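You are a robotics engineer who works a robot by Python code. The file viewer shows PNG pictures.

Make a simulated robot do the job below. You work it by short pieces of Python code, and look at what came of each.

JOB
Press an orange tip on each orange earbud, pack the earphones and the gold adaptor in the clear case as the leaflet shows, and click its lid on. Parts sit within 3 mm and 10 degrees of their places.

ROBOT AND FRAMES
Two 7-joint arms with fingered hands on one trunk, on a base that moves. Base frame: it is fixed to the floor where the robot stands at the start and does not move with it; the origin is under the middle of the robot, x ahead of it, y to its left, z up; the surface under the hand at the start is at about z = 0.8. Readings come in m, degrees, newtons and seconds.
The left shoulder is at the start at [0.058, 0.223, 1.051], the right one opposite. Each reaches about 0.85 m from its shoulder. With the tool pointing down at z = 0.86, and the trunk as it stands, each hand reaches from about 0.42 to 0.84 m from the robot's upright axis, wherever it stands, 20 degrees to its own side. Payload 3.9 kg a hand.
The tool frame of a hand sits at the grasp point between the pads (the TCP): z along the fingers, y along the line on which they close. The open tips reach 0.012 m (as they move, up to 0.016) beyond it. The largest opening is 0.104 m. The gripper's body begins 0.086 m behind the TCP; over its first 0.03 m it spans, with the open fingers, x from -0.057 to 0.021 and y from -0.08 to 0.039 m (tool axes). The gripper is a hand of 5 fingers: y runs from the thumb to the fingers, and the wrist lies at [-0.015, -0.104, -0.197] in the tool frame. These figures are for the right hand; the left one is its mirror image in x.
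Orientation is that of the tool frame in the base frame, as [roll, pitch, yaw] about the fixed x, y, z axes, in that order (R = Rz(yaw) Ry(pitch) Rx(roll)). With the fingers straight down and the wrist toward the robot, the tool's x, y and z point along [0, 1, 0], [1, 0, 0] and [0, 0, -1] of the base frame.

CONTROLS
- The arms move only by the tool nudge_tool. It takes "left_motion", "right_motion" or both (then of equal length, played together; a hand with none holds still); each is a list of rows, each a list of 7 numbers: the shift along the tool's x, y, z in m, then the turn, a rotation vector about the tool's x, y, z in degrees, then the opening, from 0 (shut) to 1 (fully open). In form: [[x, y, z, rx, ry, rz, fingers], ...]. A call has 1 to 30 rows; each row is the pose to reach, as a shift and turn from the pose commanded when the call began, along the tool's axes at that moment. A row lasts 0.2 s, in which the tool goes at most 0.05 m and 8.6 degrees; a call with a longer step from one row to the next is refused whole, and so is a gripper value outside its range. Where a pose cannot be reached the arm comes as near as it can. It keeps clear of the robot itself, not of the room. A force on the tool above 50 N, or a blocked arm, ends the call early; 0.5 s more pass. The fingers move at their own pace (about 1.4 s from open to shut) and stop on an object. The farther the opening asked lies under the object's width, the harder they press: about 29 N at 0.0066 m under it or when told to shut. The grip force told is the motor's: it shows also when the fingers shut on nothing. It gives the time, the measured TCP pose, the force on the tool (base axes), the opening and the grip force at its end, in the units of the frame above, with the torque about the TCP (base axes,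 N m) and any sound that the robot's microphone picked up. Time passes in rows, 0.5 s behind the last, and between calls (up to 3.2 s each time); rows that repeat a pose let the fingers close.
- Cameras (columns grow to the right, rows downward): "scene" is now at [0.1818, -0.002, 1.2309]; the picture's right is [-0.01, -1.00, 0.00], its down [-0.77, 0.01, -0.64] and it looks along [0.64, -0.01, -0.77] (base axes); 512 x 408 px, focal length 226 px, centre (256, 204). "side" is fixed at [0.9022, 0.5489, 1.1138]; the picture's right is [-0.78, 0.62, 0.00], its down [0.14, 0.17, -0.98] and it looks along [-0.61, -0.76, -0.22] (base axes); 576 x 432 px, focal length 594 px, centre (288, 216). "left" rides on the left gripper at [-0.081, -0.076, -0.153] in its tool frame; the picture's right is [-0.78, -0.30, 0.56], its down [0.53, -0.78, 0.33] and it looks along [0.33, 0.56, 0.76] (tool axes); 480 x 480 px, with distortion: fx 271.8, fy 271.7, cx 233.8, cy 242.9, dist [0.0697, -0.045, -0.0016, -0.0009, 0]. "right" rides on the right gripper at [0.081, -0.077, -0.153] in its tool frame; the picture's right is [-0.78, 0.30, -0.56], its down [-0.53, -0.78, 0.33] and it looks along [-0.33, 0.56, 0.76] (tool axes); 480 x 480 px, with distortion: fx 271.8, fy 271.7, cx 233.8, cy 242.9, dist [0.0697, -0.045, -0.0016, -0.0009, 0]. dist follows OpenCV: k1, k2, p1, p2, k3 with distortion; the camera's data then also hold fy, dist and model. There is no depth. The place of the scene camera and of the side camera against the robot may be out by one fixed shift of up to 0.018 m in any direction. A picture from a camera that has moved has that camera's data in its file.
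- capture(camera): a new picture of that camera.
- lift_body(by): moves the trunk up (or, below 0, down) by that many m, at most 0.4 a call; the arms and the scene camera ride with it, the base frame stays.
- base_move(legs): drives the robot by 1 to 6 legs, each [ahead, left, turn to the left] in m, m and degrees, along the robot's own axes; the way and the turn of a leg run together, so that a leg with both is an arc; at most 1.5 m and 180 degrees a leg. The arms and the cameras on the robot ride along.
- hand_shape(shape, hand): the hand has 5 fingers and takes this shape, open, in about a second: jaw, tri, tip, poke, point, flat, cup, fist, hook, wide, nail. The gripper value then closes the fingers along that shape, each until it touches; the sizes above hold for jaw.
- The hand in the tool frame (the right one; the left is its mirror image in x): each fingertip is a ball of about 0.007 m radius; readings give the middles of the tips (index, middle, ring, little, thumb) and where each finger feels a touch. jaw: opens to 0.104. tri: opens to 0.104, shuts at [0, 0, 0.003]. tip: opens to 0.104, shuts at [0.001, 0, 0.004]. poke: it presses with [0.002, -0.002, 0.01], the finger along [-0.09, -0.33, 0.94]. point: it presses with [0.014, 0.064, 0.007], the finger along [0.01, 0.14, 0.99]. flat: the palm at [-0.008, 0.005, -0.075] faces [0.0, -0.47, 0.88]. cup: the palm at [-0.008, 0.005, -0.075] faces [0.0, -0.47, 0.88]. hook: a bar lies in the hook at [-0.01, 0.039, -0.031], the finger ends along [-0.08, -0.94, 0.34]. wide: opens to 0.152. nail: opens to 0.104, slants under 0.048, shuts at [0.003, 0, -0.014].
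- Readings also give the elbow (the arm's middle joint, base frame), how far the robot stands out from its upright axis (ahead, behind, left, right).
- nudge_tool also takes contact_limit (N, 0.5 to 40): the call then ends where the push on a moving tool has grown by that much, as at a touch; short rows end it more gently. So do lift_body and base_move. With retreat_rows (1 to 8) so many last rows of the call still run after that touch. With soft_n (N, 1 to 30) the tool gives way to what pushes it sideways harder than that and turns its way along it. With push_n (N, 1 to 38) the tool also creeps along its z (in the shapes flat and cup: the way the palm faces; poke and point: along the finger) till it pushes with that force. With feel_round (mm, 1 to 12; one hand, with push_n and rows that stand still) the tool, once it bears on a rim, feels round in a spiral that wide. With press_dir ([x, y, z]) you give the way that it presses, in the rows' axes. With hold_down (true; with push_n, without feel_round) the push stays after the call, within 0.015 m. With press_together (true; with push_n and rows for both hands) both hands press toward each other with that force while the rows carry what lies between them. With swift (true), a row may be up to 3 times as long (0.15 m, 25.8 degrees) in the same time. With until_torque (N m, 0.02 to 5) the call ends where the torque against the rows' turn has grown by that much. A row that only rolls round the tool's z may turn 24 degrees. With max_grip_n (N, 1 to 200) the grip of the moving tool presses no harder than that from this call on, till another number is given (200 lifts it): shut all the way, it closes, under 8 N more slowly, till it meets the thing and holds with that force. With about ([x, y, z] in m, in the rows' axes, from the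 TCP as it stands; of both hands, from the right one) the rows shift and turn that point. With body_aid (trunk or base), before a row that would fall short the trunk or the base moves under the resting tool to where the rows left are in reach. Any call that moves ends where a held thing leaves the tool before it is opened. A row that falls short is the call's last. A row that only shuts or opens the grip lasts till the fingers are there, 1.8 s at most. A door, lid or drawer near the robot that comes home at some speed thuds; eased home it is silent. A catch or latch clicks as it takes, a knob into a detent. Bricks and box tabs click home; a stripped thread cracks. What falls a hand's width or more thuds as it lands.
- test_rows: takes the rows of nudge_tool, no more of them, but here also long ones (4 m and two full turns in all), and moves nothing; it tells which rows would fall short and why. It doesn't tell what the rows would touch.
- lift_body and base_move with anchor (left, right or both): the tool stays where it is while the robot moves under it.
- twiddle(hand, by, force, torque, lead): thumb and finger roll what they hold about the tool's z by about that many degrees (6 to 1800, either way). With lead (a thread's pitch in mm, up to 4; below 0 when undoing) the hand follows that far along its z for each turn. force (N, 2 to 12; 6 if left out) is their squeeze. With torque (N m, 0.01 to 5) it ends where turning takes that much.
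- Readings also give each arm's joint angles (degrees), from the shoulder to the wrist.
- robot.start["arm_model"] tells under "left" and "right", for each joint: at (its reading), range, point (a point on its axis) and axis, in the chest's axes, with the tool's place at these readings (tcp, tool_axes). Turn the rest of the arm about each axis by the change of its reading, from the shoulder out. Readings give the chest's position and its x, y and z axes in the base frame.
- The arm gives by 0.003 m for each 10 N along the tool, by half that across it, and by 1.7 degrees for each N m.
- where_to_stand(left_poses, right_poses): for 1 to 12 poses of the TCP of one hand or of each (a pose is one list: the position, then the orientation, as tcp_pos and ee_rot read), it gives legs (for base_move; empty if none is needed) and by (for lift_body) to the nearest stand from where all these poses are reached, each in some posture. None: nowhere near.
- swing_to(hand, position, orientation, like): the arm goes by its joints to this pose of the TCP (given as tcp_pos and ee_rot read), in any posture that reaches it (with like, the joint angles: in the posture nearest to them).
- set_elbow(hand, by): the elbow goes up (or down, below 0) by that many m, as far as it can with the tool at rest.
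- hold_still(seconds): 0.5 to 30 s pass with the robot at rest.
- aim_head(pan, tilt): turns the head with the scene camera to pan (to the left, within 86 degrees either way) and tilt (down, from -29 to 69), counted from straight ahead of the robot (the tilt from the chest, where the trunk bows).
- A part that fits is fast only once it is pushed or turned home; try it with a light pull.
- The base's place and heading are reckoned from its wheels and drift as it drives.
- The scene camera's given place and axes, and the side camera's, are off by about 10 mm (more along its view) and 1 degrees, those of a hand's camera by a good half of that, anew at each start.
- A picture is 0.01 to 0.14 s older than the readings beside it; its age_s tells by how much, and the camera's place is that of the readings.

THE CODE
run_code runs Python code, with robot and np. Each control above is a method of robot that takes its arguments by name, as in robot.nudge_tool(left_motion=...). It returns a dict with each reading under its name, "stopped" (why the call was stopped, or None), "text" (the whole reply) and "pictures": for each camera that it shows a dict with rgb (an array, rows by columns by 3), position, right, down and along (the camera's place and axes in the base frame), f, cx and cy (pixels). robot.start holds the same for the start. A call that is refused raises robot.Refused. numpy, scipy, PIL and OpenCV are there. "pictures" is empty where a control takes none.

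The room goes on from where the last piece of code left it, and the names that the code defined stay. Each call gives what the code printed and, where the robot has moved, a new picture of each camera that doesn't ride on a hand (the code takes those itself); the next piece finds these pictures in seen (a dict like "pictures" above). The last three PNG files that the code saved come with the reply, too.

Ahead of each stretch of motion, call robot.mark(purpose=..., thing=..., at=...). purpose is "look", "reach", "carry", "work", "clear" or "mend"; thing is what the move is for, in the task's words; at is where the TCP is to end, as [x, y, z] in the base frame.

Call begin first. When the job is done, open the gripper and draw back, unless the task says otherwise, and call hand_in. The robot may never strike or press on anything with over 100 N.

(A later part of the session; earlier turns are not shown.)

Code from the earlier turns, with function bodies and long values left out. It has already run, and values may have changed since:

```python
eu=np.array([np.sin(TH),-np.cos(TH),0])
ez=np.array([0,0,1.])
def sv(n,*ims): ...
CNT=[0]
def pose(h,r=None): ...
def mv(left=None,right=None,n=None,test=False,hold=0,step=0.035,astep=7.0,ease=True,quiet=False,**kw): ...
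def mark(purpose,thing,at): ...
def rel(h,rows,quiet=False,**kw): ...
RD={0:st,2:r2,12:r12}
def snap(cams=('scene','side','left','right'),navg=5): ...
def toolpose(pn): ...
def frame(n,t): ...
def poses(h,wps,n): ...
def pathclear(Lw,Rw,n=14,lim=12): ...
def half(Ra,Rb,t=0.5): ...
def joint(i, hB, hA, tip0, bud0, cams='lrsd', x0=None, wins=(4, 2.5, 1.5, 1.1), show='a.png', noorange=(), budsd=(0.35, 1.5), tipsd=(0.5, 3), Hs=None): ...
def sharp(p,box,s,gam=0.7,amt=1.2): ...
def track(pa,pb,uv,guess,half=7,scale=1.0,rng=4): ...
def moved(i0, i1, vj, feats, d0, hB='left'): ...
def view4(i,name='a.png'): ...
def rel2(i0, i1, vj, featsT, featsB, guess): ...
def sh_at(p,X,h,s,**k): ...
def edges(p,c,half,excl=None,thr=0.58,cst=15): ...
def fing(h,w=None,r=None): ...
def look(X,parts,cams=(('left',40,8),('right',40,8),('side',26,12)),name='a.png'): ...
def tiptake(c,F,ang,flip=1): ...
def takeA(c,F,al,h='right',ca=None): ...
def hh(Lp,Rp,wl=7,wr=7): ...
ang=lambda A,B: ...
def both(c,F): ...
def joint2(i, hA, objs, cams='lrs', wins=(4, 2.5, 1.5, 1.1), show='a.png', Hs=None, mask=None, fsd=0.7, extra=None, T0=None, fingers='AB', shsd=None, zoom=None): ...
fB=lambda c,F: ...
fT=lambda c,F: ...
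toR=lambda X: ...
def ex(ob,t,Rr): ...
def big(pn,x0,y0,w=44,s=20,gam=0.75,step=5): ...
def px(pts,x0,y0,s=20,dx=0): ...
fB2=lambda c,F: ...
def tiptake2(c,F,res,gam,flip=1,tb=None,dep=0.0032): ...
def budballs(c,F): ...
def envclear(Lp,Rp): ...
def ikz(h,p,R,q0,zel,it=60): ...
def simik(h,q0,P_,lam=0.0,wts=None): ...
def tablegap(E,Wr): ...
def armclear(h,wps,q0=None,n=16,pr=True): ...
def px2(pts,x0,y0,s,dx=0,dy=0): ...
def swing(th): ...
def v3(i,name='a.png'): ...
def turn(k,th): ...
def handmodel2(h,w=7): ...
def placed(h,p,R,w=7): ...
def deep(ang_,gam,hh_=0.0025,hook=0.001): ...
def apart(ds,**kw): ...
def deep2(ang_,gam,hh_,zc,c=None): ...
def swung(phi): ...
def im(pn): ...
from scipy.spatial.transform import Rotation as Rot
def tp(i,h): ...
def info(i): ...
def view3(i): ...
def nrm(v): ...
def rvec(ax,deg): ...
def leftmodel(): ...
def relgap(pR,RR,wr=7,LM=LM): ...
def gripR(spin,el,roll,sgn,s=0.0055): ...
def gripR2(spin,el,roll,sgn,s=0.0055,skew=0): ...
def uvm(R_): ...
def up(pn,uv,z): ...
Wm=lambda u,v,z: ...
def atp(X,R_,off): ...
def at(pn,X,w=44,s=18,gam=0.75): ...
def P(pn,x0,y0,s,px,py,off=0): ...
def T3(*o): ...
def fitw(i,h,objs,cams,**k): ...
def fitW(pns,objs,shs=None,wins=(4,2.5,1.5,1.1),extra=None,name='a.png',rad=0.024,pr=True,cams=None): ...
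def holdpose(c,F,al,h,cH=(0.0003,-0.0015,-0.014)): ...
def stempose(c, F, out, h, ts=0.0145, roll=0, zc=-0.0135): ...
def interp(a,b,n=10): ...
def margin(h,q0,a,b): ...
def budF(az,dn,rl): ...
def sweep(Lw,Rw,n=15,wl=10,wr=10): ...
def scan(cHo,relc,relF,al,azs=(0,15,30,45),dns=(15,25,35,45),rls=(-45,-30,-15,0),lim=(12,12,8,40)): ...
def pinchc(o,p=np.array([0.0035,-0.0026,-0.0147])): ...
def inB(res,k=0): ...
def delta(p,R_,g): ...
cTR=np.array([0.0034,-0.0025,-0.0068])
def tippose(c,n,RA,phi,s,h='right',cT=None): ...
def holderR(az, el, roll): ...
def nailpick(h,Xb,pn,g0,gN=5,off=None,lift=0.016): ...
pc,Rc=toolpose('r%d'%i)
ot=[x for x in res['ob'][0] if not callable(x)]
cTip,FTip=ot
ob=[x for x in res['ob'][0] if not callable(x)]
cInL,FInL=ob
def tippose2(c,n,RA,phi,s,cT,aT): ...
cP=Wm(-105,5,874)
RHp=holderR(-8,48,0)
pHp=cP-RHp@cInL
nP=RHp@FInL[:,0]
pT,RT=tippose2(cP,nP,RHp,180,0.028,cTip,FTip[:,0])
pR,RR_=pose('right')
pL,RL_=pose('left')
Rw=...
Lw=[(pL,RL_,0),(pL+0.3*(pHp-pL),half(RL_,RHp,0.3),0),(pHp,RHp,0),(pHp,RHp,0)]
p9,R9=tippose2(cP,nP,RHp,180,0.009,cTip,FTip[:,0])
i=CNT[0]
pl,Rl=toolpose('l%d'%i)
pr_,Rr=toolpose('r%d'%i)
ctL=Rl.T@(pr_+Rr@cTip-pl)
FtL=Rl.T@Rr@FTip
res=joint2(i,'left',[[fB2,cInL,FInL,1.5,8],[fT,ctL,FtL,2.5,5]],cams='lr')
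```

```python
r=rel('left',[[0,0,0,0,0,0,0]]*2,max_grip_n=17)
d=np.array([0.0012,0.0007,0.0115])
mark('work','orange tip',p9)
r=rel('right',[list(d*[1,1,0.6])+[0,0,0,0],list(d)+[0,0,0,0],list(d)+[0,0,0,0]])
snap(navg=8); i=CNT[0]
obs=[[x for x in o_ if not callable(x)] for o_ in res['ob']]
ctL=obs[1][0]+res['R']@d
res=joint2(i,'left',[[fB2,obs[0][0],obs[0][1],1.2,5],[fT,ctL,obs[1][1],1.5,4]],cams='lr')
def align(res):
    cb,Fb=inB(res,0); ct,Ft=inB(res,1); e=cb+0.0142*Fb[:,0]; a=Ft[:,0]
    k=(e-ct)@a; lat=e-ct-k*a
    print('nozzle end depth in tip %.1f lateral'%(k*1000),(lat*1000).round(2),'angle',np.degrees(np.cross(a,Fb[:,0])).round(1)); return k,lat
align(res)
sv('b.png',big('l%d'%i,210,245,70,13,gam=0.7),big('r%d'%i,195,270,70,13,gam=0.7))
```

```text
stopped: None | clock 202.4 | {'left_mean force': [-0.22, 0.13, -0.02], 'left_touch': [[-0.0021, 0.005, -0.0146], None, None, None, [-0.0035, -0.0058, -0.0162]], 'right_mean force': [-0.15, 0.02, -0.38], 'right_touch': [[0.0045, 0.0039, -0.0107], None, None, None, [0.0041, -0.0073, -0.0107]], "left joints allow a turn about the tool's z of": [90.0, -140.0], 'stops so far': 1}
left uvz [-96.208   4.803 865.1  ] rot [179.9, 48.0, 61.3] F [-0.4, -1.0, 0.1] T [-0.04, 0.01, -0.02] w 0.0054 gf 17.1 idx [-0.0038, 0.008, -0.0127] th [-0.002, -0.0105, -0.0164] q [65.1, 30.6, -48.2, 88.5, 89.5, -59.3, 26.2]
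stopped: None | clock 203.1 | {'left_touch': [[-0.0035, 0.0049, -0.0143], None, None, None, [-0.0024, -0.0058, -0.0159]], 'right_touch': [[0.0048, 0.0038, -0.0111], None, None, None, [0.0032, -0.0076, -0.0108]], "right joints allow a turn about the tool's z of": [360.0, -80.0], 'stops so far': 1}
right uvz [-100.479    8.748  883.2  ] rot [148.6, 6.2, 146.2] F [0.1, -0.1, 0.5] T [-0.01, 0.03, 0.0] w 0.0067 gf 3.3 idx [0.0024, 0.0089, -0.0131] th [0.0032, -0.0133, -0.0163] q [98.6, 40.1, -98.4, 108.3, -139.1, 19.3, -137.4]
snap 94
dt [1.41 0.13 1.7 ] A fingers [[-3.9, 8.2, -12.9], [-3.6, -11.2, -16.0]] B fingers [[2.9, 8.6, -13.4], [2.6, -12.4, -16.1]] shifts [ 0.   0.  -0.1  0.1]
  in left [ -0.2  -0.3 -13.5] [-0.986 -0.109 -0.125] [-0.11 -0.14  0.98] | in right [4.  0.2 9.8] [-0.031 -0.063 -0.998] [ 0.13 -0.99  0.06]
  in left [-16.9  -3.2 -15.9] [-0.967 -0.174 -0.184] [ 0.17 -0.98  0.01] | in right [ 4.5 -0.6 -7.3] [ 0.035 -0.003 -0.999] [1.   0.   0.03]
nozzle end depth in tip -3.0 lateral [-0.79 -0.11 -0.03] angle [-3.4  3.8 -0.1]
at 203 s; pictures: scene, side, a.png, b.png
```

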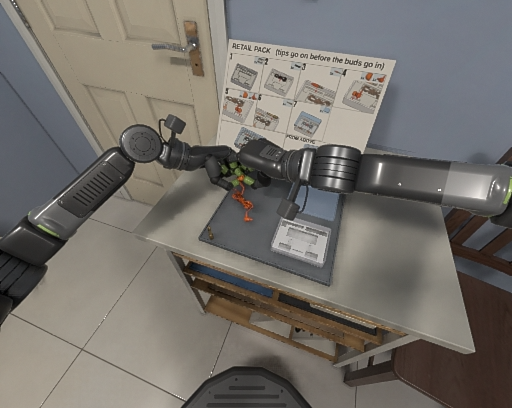

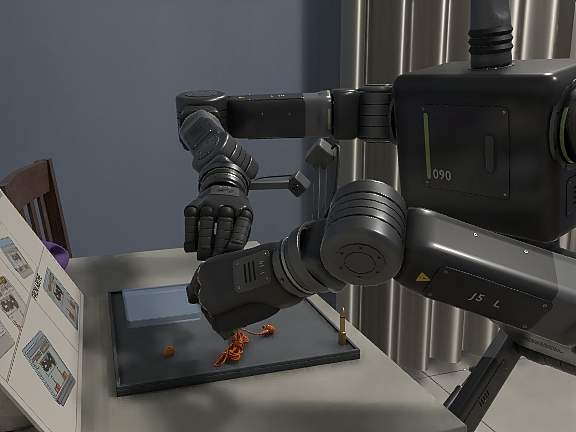

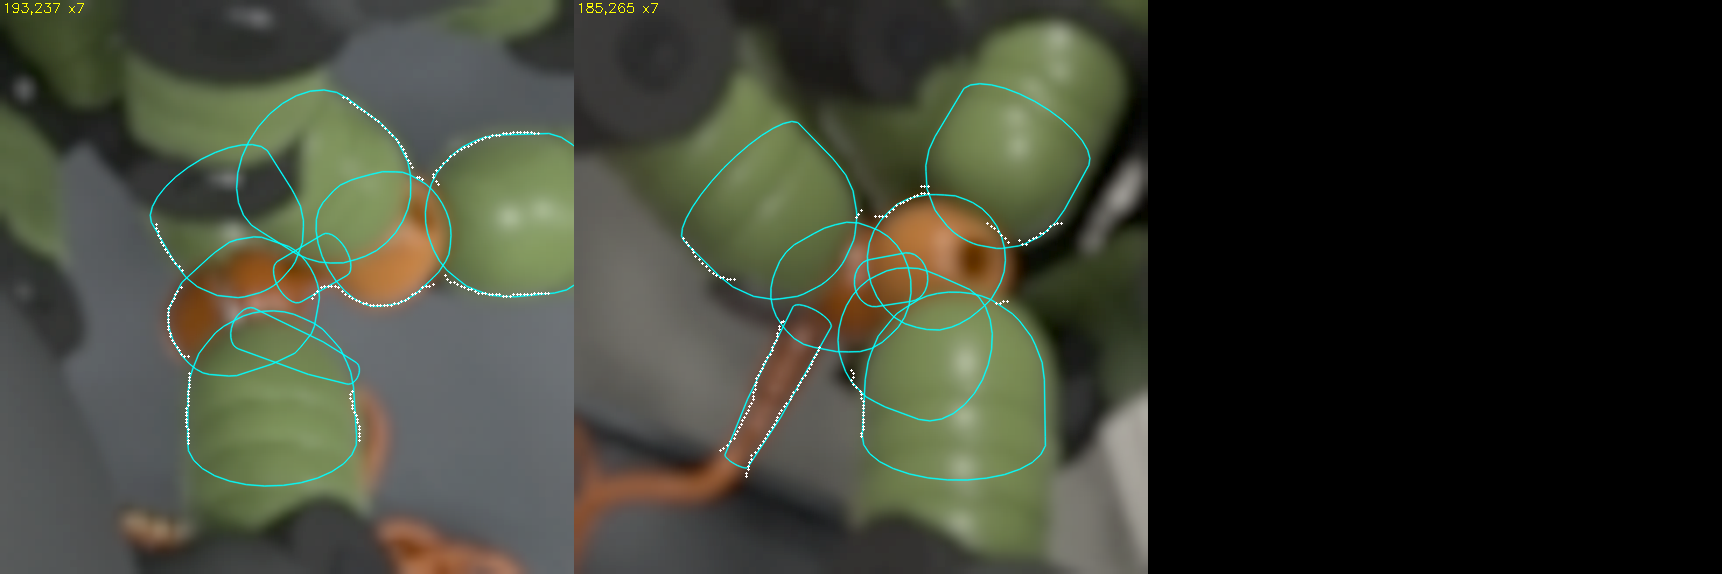

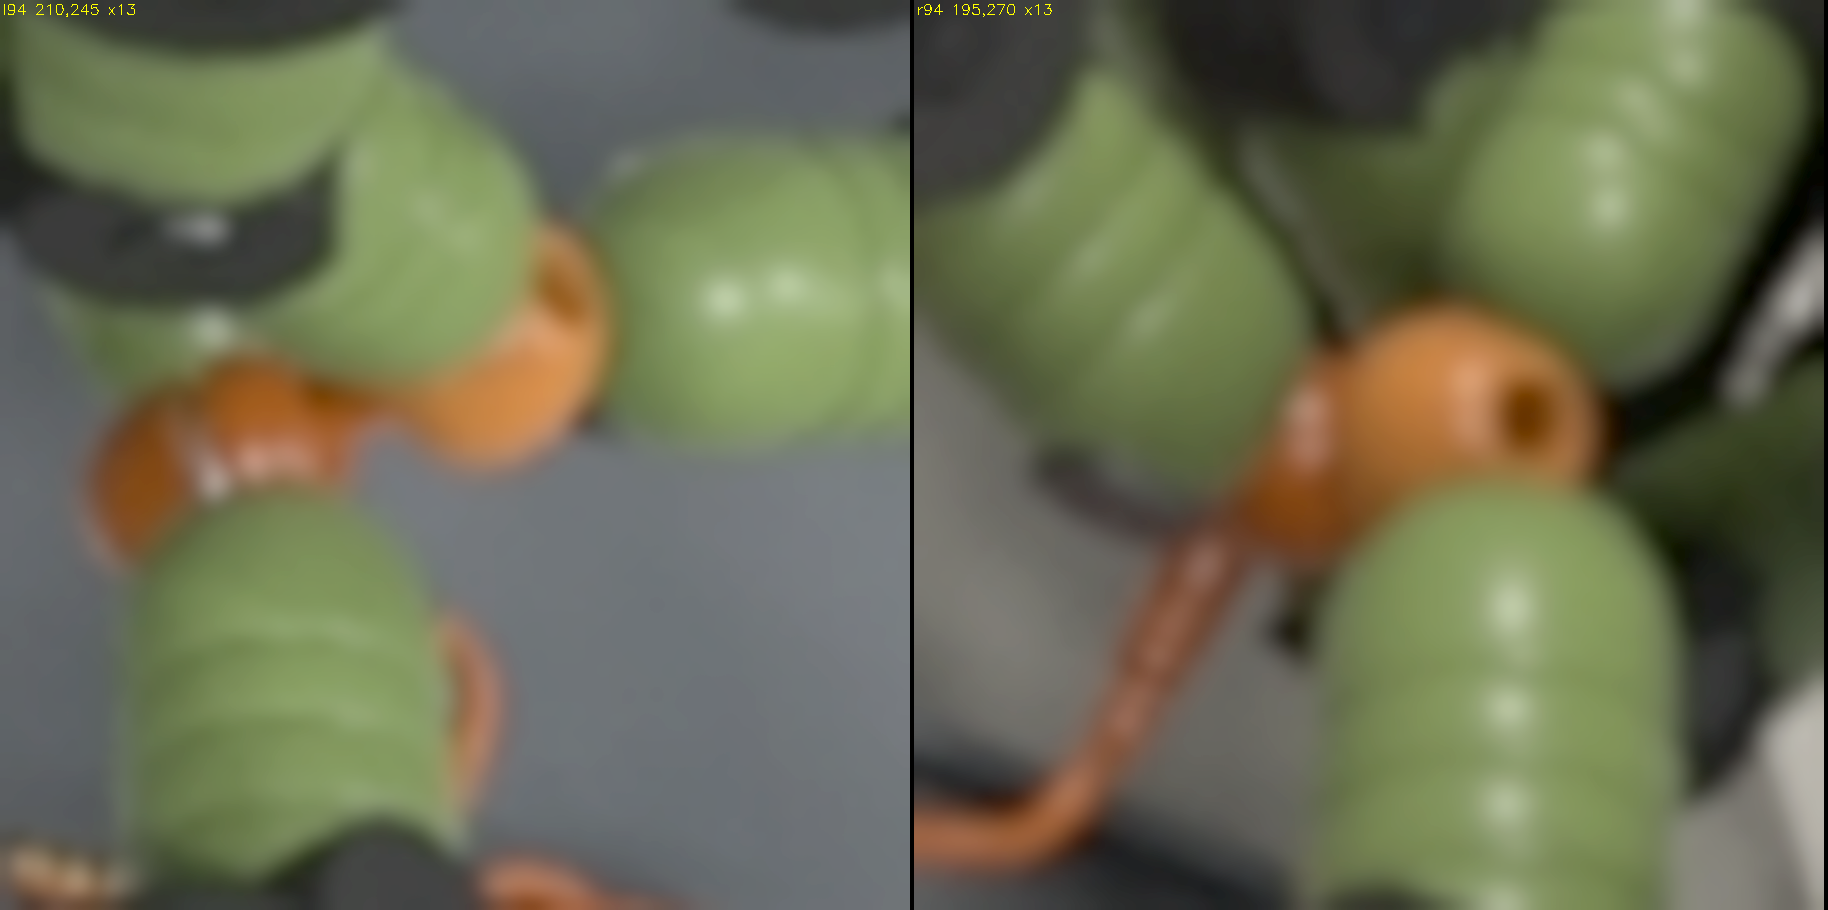

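```python
p0,R0=toolpose('r94')
rows=[[-0.0006,-0.0001,z/1000,0,0,0,0] for z in (1,3,5,6.5,8,9.5,11)]
r=rel('right',rows,contact_limit=2.2)
snap(navg=8); i=CNT[0]
p1,R1=toolpose('r%d'%i); d=R0.T@(p1-p0); print('went',d*1000)
obs=[[x for x in o_ if not callable(x)] for o_ in res['ob']]
res=joint2(i,'left',[[fB2,obs[0][0],obs[0][1],1.2,5],[fT,obs[1][0]+res['R']@d,obs[1][1],1.5,4]],cams='lr')
align(res)
sv('b.png',big('l%d'%i,205,245,70,13,gam=0.7),big('r%d'%i,195,270,70,13,gam=0.7))
```

```text
stopped: stopped in row 6 (right hand): the force on the tool changed by as much as was asked; the commanded pose now lies on the row's line, as far along as the tool got | clock 204.8 | {'left_touch': [[-0.003, 0.0044, -0.0138], None, None, None, [-0.0033, -0.0062, -0.0152]], 'right_touch': [[0.006, 0.0038, -0.0085], None, None, None, [0.0041, -0.0068, -0.0122]], "right joints allow a turn about the tool's z of": [360.0, -80.0], 'stops so far': 1, 'stopped in row 6 (right hand)': "the force on the tool changed by as much as was asked; the commanded pose now lies on the row's line, as far along as the tool got"}
right uvz [-103.117   10.637  878.8  ] rot [148.6, 6.2, 146.2] F [0.0, -0.3, 1.5] T [0.03, 0.02, 0.01] w 0.0064 gf 3.7 idx [0.0044, 0.0092, -0.0143] th [0.0026, -0.0133, -0.0142] q [97.8, 39.7, -98.2, 107.6, -139.6, 19.0, -137.5]
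snap 95
went [-0.992 -1.32   4.786]
dt [1.35 0.62 0.62] A fingers [[-4.1, 8.3, -13.0], [-3.9, -10.9, -16.3]] B fingers [[3.7, 8.2, -14.2], [1.7, -13.1, -14.5]] shifts [-0.   0.1 -0.3 -0.3]
  in left [ -0.1  -0.8 -13.8] [-0.987 -0.129 -0.099] [-0.08 -0.11  0.99] | in right [6.  1.6 5. ] [-0.012 -0.088 -0.996] [ 0.11 -0.99  0.09]
  in left [-13.6  -1.7 -14.4] [-0.965 -0.188 -0.181] [ 0.19 -0.98  0.02] | in right [ 5.  -0.4 -8.4] [ 0.05  -0.006 -0.999] [ 1.   -0.    0.05]
nozzle end depth in tip 0.8 lateral [0.79 0.72 0.04] angle [-4.7  3.5 -0.3]
at 205 s; pictures: scene, side, a.png, b.png
```

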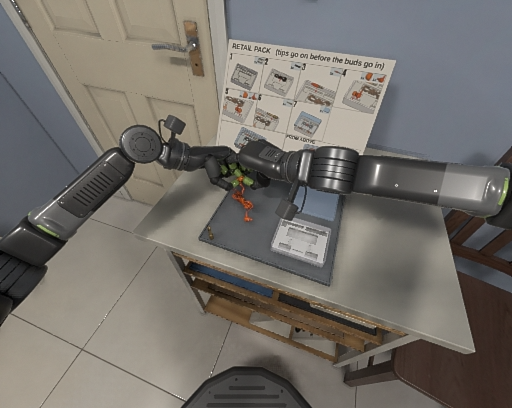

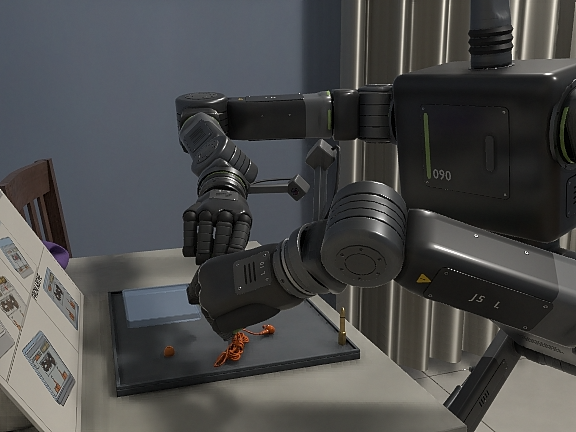

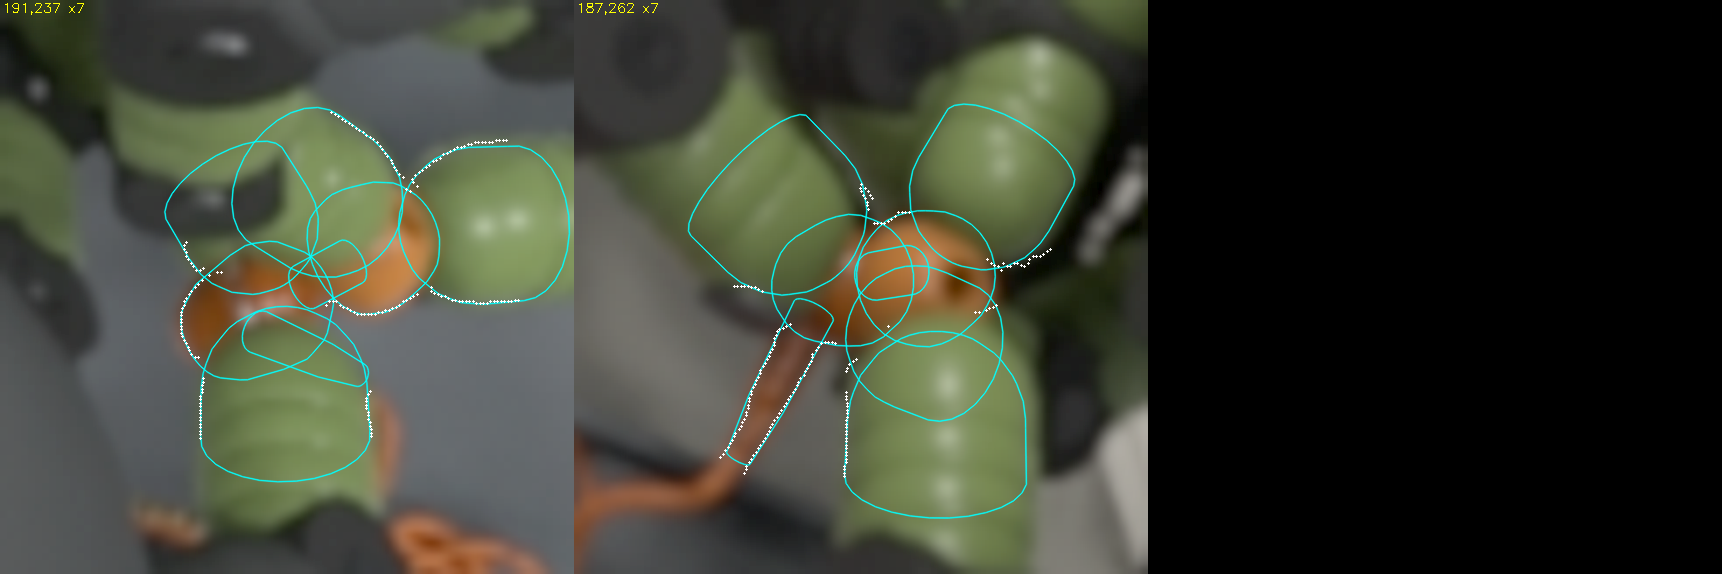

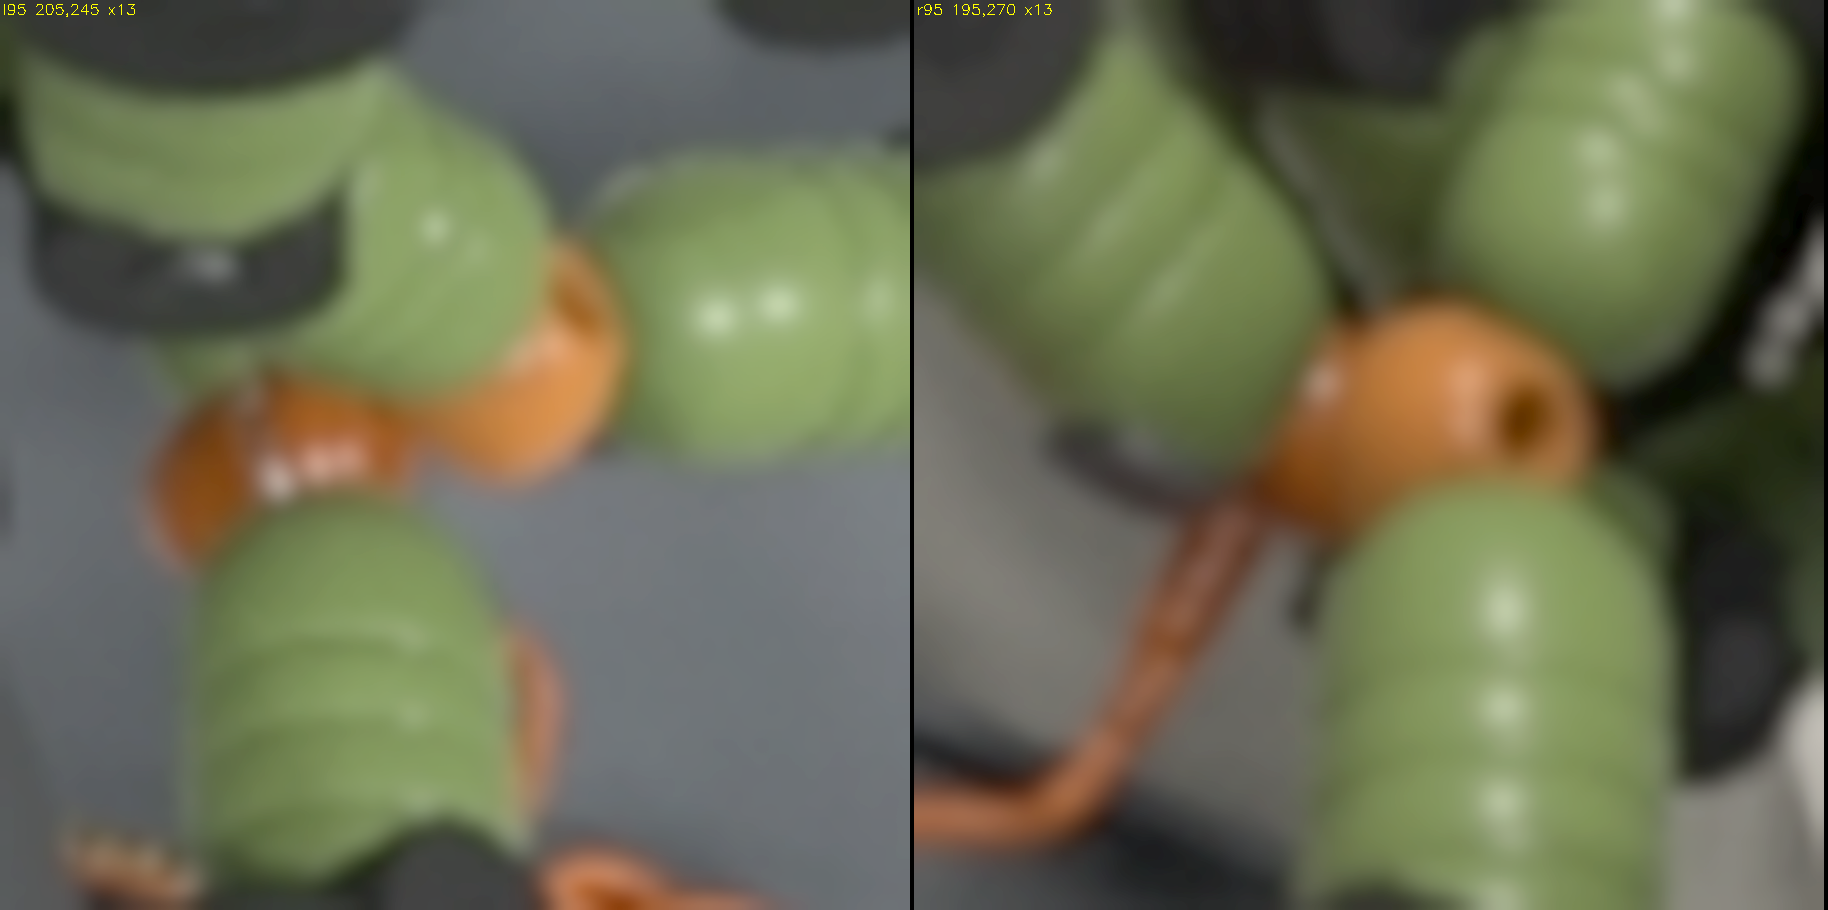

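```python
for k in range(26,37):
    try:
        pl,Rl=toolpose('l%d'%k); pr_,Rr=toolpose('r%d'%k); r_=RD[k]
        print(k,r_['clock'],'Rpinch in L',(Rl.T@(pr_+Rr@np.array([0.0007,-0.001,-0.010])-pl)*1000).round(1),'F_L',(Rl.T@np.array(r_.get('left_mean force',r_['left_wrist_force']))).round(1),'gf',r_['left_grasp_force'],r_['right_grasp_force'],r_['left_grip_width'],str(r_['stopped'])[:40])
    except Exception as e: print(k,e)
print('now F_R',(R1.T@np.array(RD[95]['right_wrist_force'])).round(1))
sv('a.png',*[big('r%d'%k,180,245,70,9,gam=0.7) for k in (31,32,33)])
```

```text
26 65.1 Rpinch in L [-81.6 -80.3 -42.3] F_L [ 0.2 -0.2 -0.1] gf 0.1 14.1 0.0218 None
27 67.3 Rpinch in L [-81.8 -79.4 -60.4] F_L [-0.6  1.3 -0.8] gf 0.0 13.8 0.0224 stopped in row 8 (left hand): the force 
28 70.3 Rpinch in L [-80.4 -78.6 -40.7] F_L [ 0.8  0.2 -0. ] gf 5.6 14.4 0.005 None
29 73.4 Rpinch in L [-2.3  1.9 23.6] F_L [-0.4  0.2 -0. ] gf 6.1 13.7 0.005 None
30 74.3 Rpinch in L [-4.9  2.4 13.2] F_L [-0.2 -0.   0.6] gf 6.8 14.2 0.005 None
31 76.8 Rpinch in L [-4.4  0.4  4.4] F_L [ 0.  -0.3 -1. ] gf 5.9 14.5 0.0054 stopped in row 9 (left hand): the force 
32 78.0 Rpinch in L [-4.5  1.4  3.6] F_L [ 0.5 -0.4 -3.4] gf 10.9 13.9 0.0049 None
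33 80.6 Rpinch in L [-3.5  1.6  0.2] F_L [ 0.3 -1.3 -7.4] gf 14.0 21.8 0.0048 None
34 82.0 Rpinch in L [-4.   2.   0.6] F_L [ 0.5 -0.5 -2.1] gf 3.6 22.3 0.0049 None
35 83.1 Rpinch in L [-5.1  3.6  3.2] F_L [ 0.3 -0.2  1.7] gf 3.8 21.7 0.0045 None
36 84.2 Rpinch in L [-3.6  1.   8. ] F_L [0.4 0.3 0.1] gf 0.0 21.8 0.0197 stopped in row 4 (right hand): the held 
now F_R [-0.3  0.6 -1.4]
at 205 s; pictures: a.png
```

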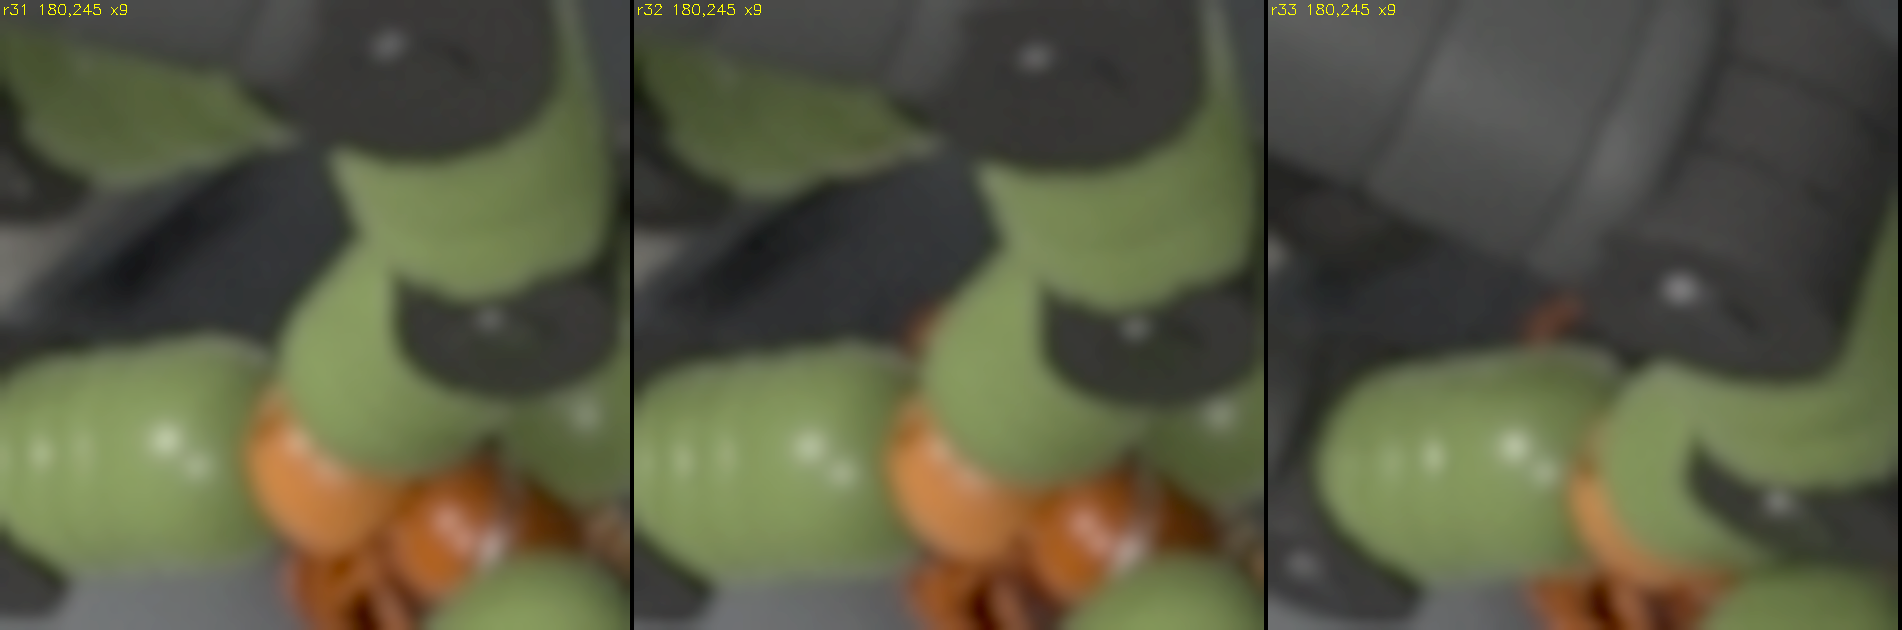

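```python
p0,R0=toolpose('r95')
rows=[[0.0007,0.0012,0,0,0,0,0]]*4
r=rel('right',rows,push_n=3.5,max_grip_n=11)
def pressinfo(res,p0,R0):
    snap(navg=8); i=CNT[0]
    p1,R1=toolpose('r%d'%i); d=R0.T@(p1-p0); print('went',d*1000,'F_R',R1.T@np.array(RD[i].get('right_mean force',RD[i]['right_wrist_force'])),[l for l in RD[i]['text'].split('\n') if 'heard' in l])
    obs=[[x for x in o_ if not callable(x)] for o_ in res['ob']]
    res=joint2(i,'left',[[fB2,obs[0][0],obs[0][1],1.2,6],[fT,obs[1][0]+res['R']@d*0.7,obs[1][1],1.5,5]],cams='lr')
    align(res)
    sv('b.png',big('l%d'%i,200,245,70,13,gam=0.7),big('r%d'%i,195,270,70,13,gam=0.7))
    return res,p1,R1
res,p1,R1=pressinfo(res,p0,R0)
```

```text
stopped: None | clock 206.0 | {'left_mean force': [-0.12, 2.45, -1.47], 'left_touch': [[-0.0028, 0.0054, -0.0134], None, None, None, [-0.0033, -0.0061, -0.0153]], 'right_mean force': [0.22, -2.45, 1.6], 'right_touch': [[0.0043, 0.0037, -0.0087], None, None, None, [0.0041, -0.0064, -0.0079]], "right joints allow a turn about the tool's z of": [360.0, -80.0], 'stops so far': 1}
right uvz [-103.266    9.619  878.7  ] rot [148.6, 6.2, 146.2] F [-0.3, -2.4, 2.4] T [0.01, 0.02, 0.02] w 0.0059 gf 11.0 idx [0.0044, 0.0092, -0.0143] th [0.002, -0.011, -0.0155] q [97.6, 39.5, -98.0, 107.5, -139.8, 19.2, -137.4]
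snap 96
went [1.841 0.53  0.978] F_R [-1.711 -0.896 -2.209] []
dt [0.71 0.33 0.29] A fingers [[-4.1, 8.3, -13.0], [-3.5, -11.1, -16.2]] B fingers [[3.7, 9.2, -14.9], [1.7, -10.3, -16.4]] shifts [ 0.  -0.  -0.3  0.1]
  in left [  0.2  -1.2 -14. ] [-0.985 -0.172 -0.019] [-0.01 -0.06  1.  ] | in right [4.6 1.5 5.3] [ 0.029 -0.17  -0.985] [ 0.07 -0.98  0.17]
  in left [-13.   -2.3 -15.5] [-0.967 -0.185 -0.177] [ 0.19 -0.98  0.02] | in right [ 3.7  0.4 -8. ] [ 0.044 -0.011 -0.999] [ 1.   -0.    0.04]
nozzle end depth in tip 0.8 lateral [ 1.24 -1.38  0.07] angle [-9.1  0.8 -0.4]
at 206 s; pictures: scene, side, a.png, b.png
```

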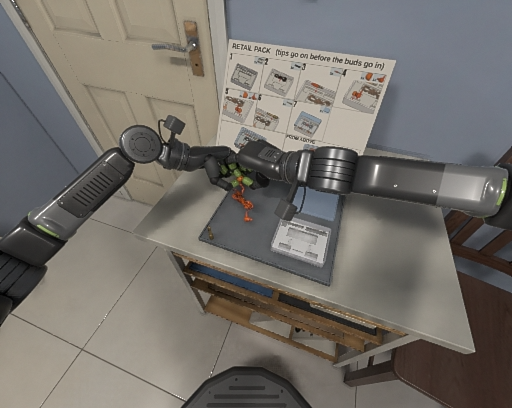

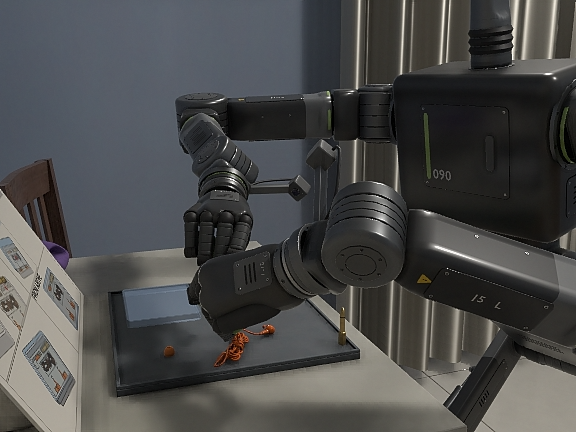

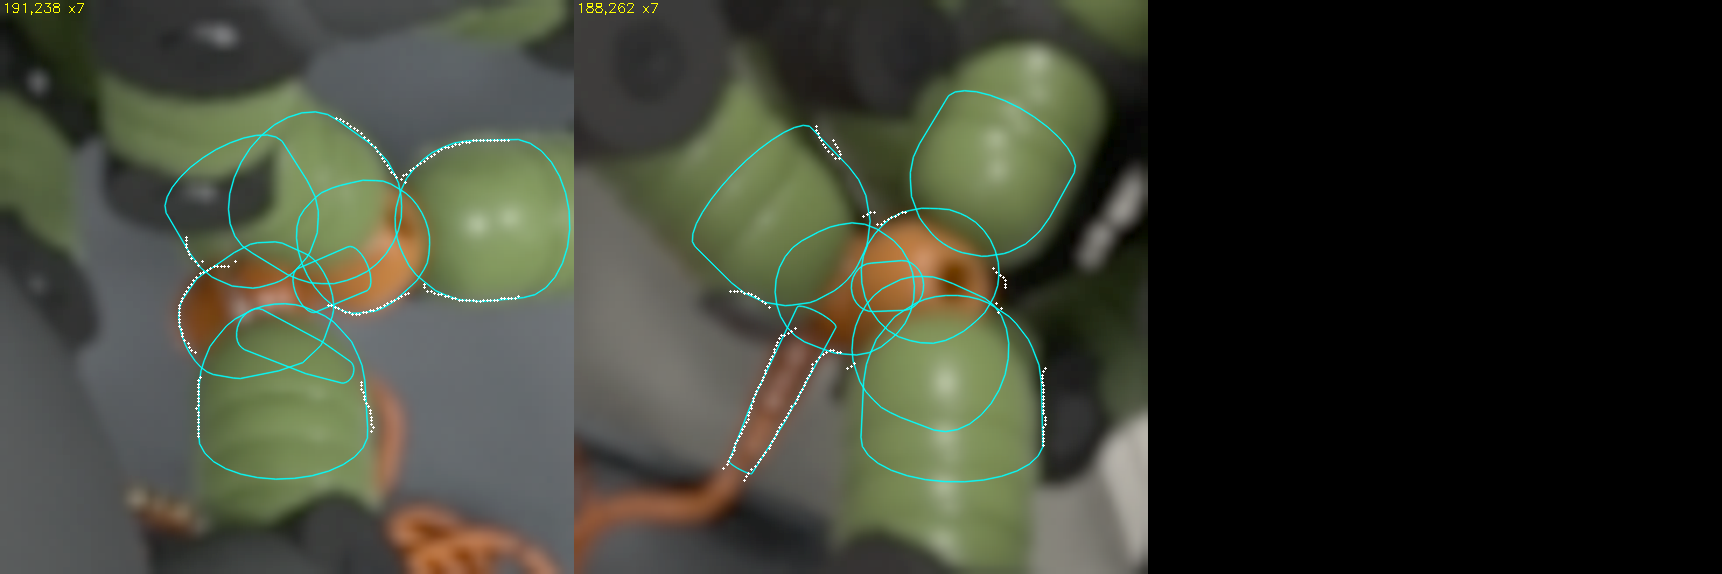

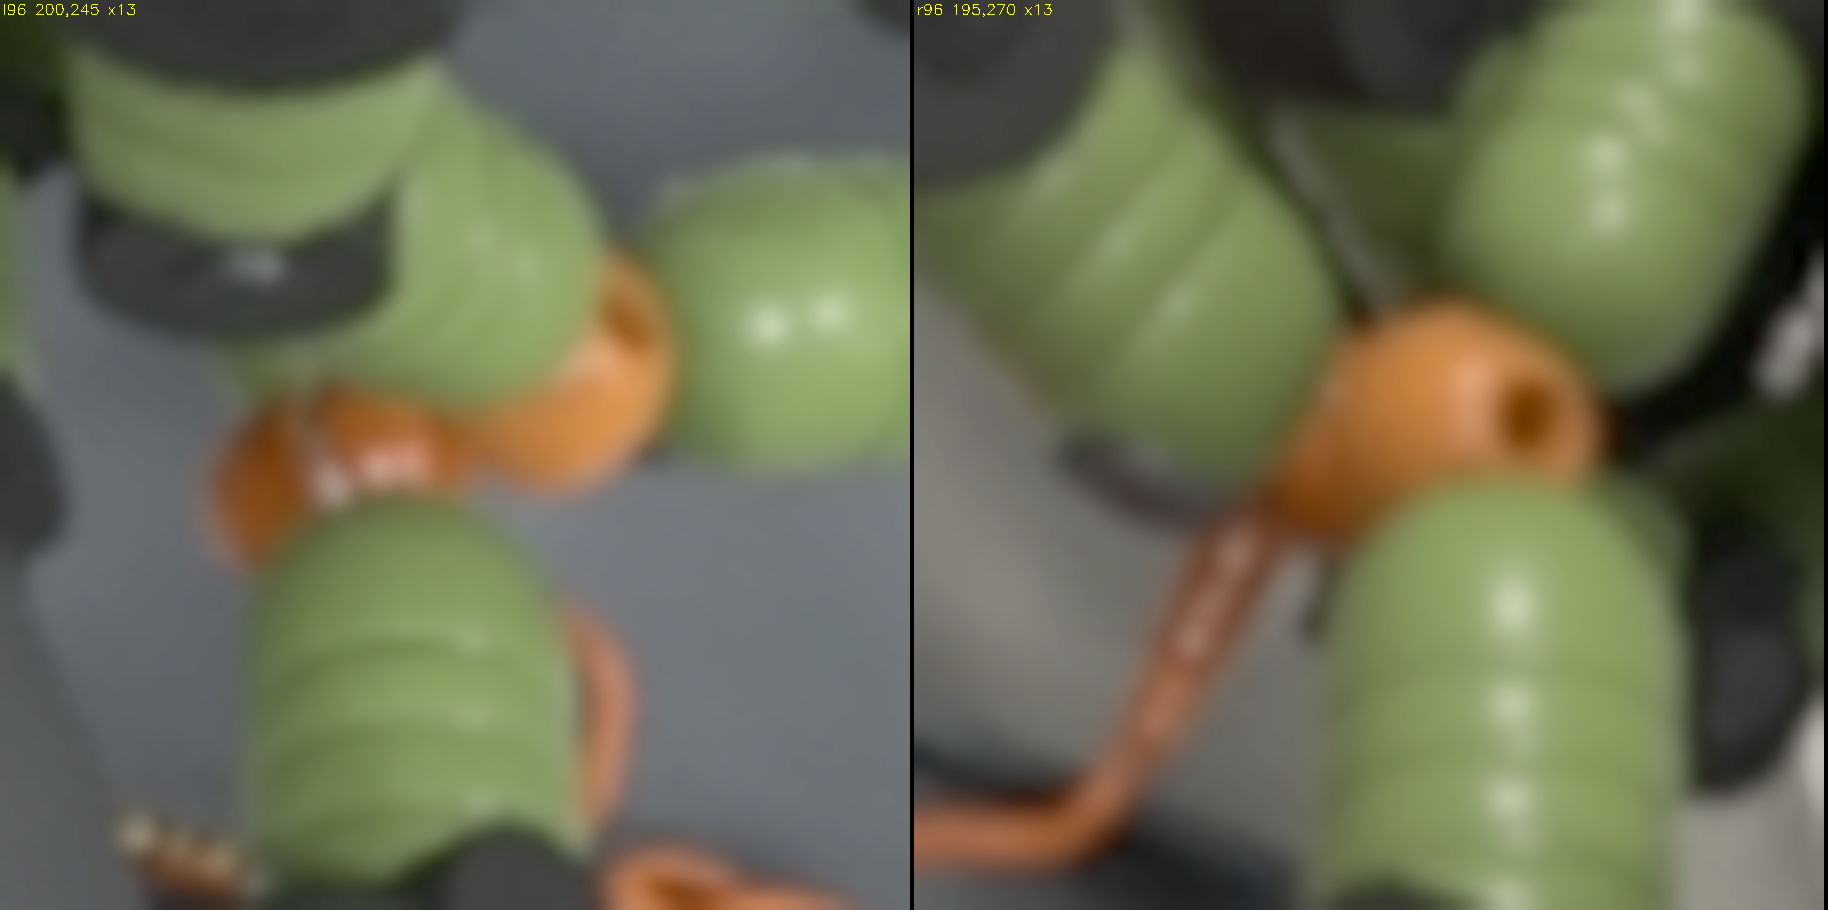

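```python
p0,R0=p1,R1
rows=[[-0.0012,-0.0003,0,0,0,0,0]]*8
r=rel('right',rows,push_n=10,max_grip_n=13)
res,p1,R1=pressinfo(res,p0,R0)
```

```text
stopped: None | clock 207.8 | {'left_mean force': [2.83, 3.57, -5.22], 'left_touch': [[-0.0021, 0.0049, -0.0146], None, None, None, [-0.0025, -0.0056, -0.0147]], 'right_mean force': [-2.67, -3.75, 5.13], 'right_touch': [[0.0047, 0.0042, -0.0091], None, None, None, [0.003, -0.0072, -0.0098]], "right joints allow a turn about the tool's z of": [360.0, -80.0], 'stops so far': 1}
right uvz [-107.31    11.832  873.5  ] rot [148.4, 6.1, 146.3] F [-3.2, -3.8, 5.6] T [0.03, 0.03, 0.0] w 0.006 gf 13.3 idx [0.0042, 0.0083, -0.0144] th [0.0032, -0.0119, -0.0147] q [96.7, 38.9, -97.7, 106.5, -140.4, 18.7, -137.5]
snap 97
went [-1.164  2.107  5.893] F_R [-0.408 -1.241 -6.768] []
dt [ 0.9  -0.44  1.24] A fingers [[-4.0, 8.3, -13.1], [-2.3, -10.6, -15.7]] B fingers [[3.4, 7.7, -14.0], [2.4, -12.2, -15.6]] shifts [-0.2  0.  -0.4 -0.3]
  in left [  0.8  -1.  -14.4] [-0.966 -0.209 -0.15 ] [-0.13 -0.1   0.99] | in right [6.1 0.  2.4] [ 0.065 -0.034 -0.997] [ 0.09 -1.    0.04]
  in left [-10.5  -2.  -16.1] [-0.967 -0.205 -0.148] [ 0.2  -0.98  0.02] | in right [ 5.5 -0.5 -9. ] [ 0.062 -0.037 -0.997] [1.   0.   0.06]
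nozzle end depth in tip 2.8 lateral [1.42 0.13 0.08] angle [ 0.1 -0.2  0. ]
at 208 s; pictures: scene, side, a.png, b.png
```

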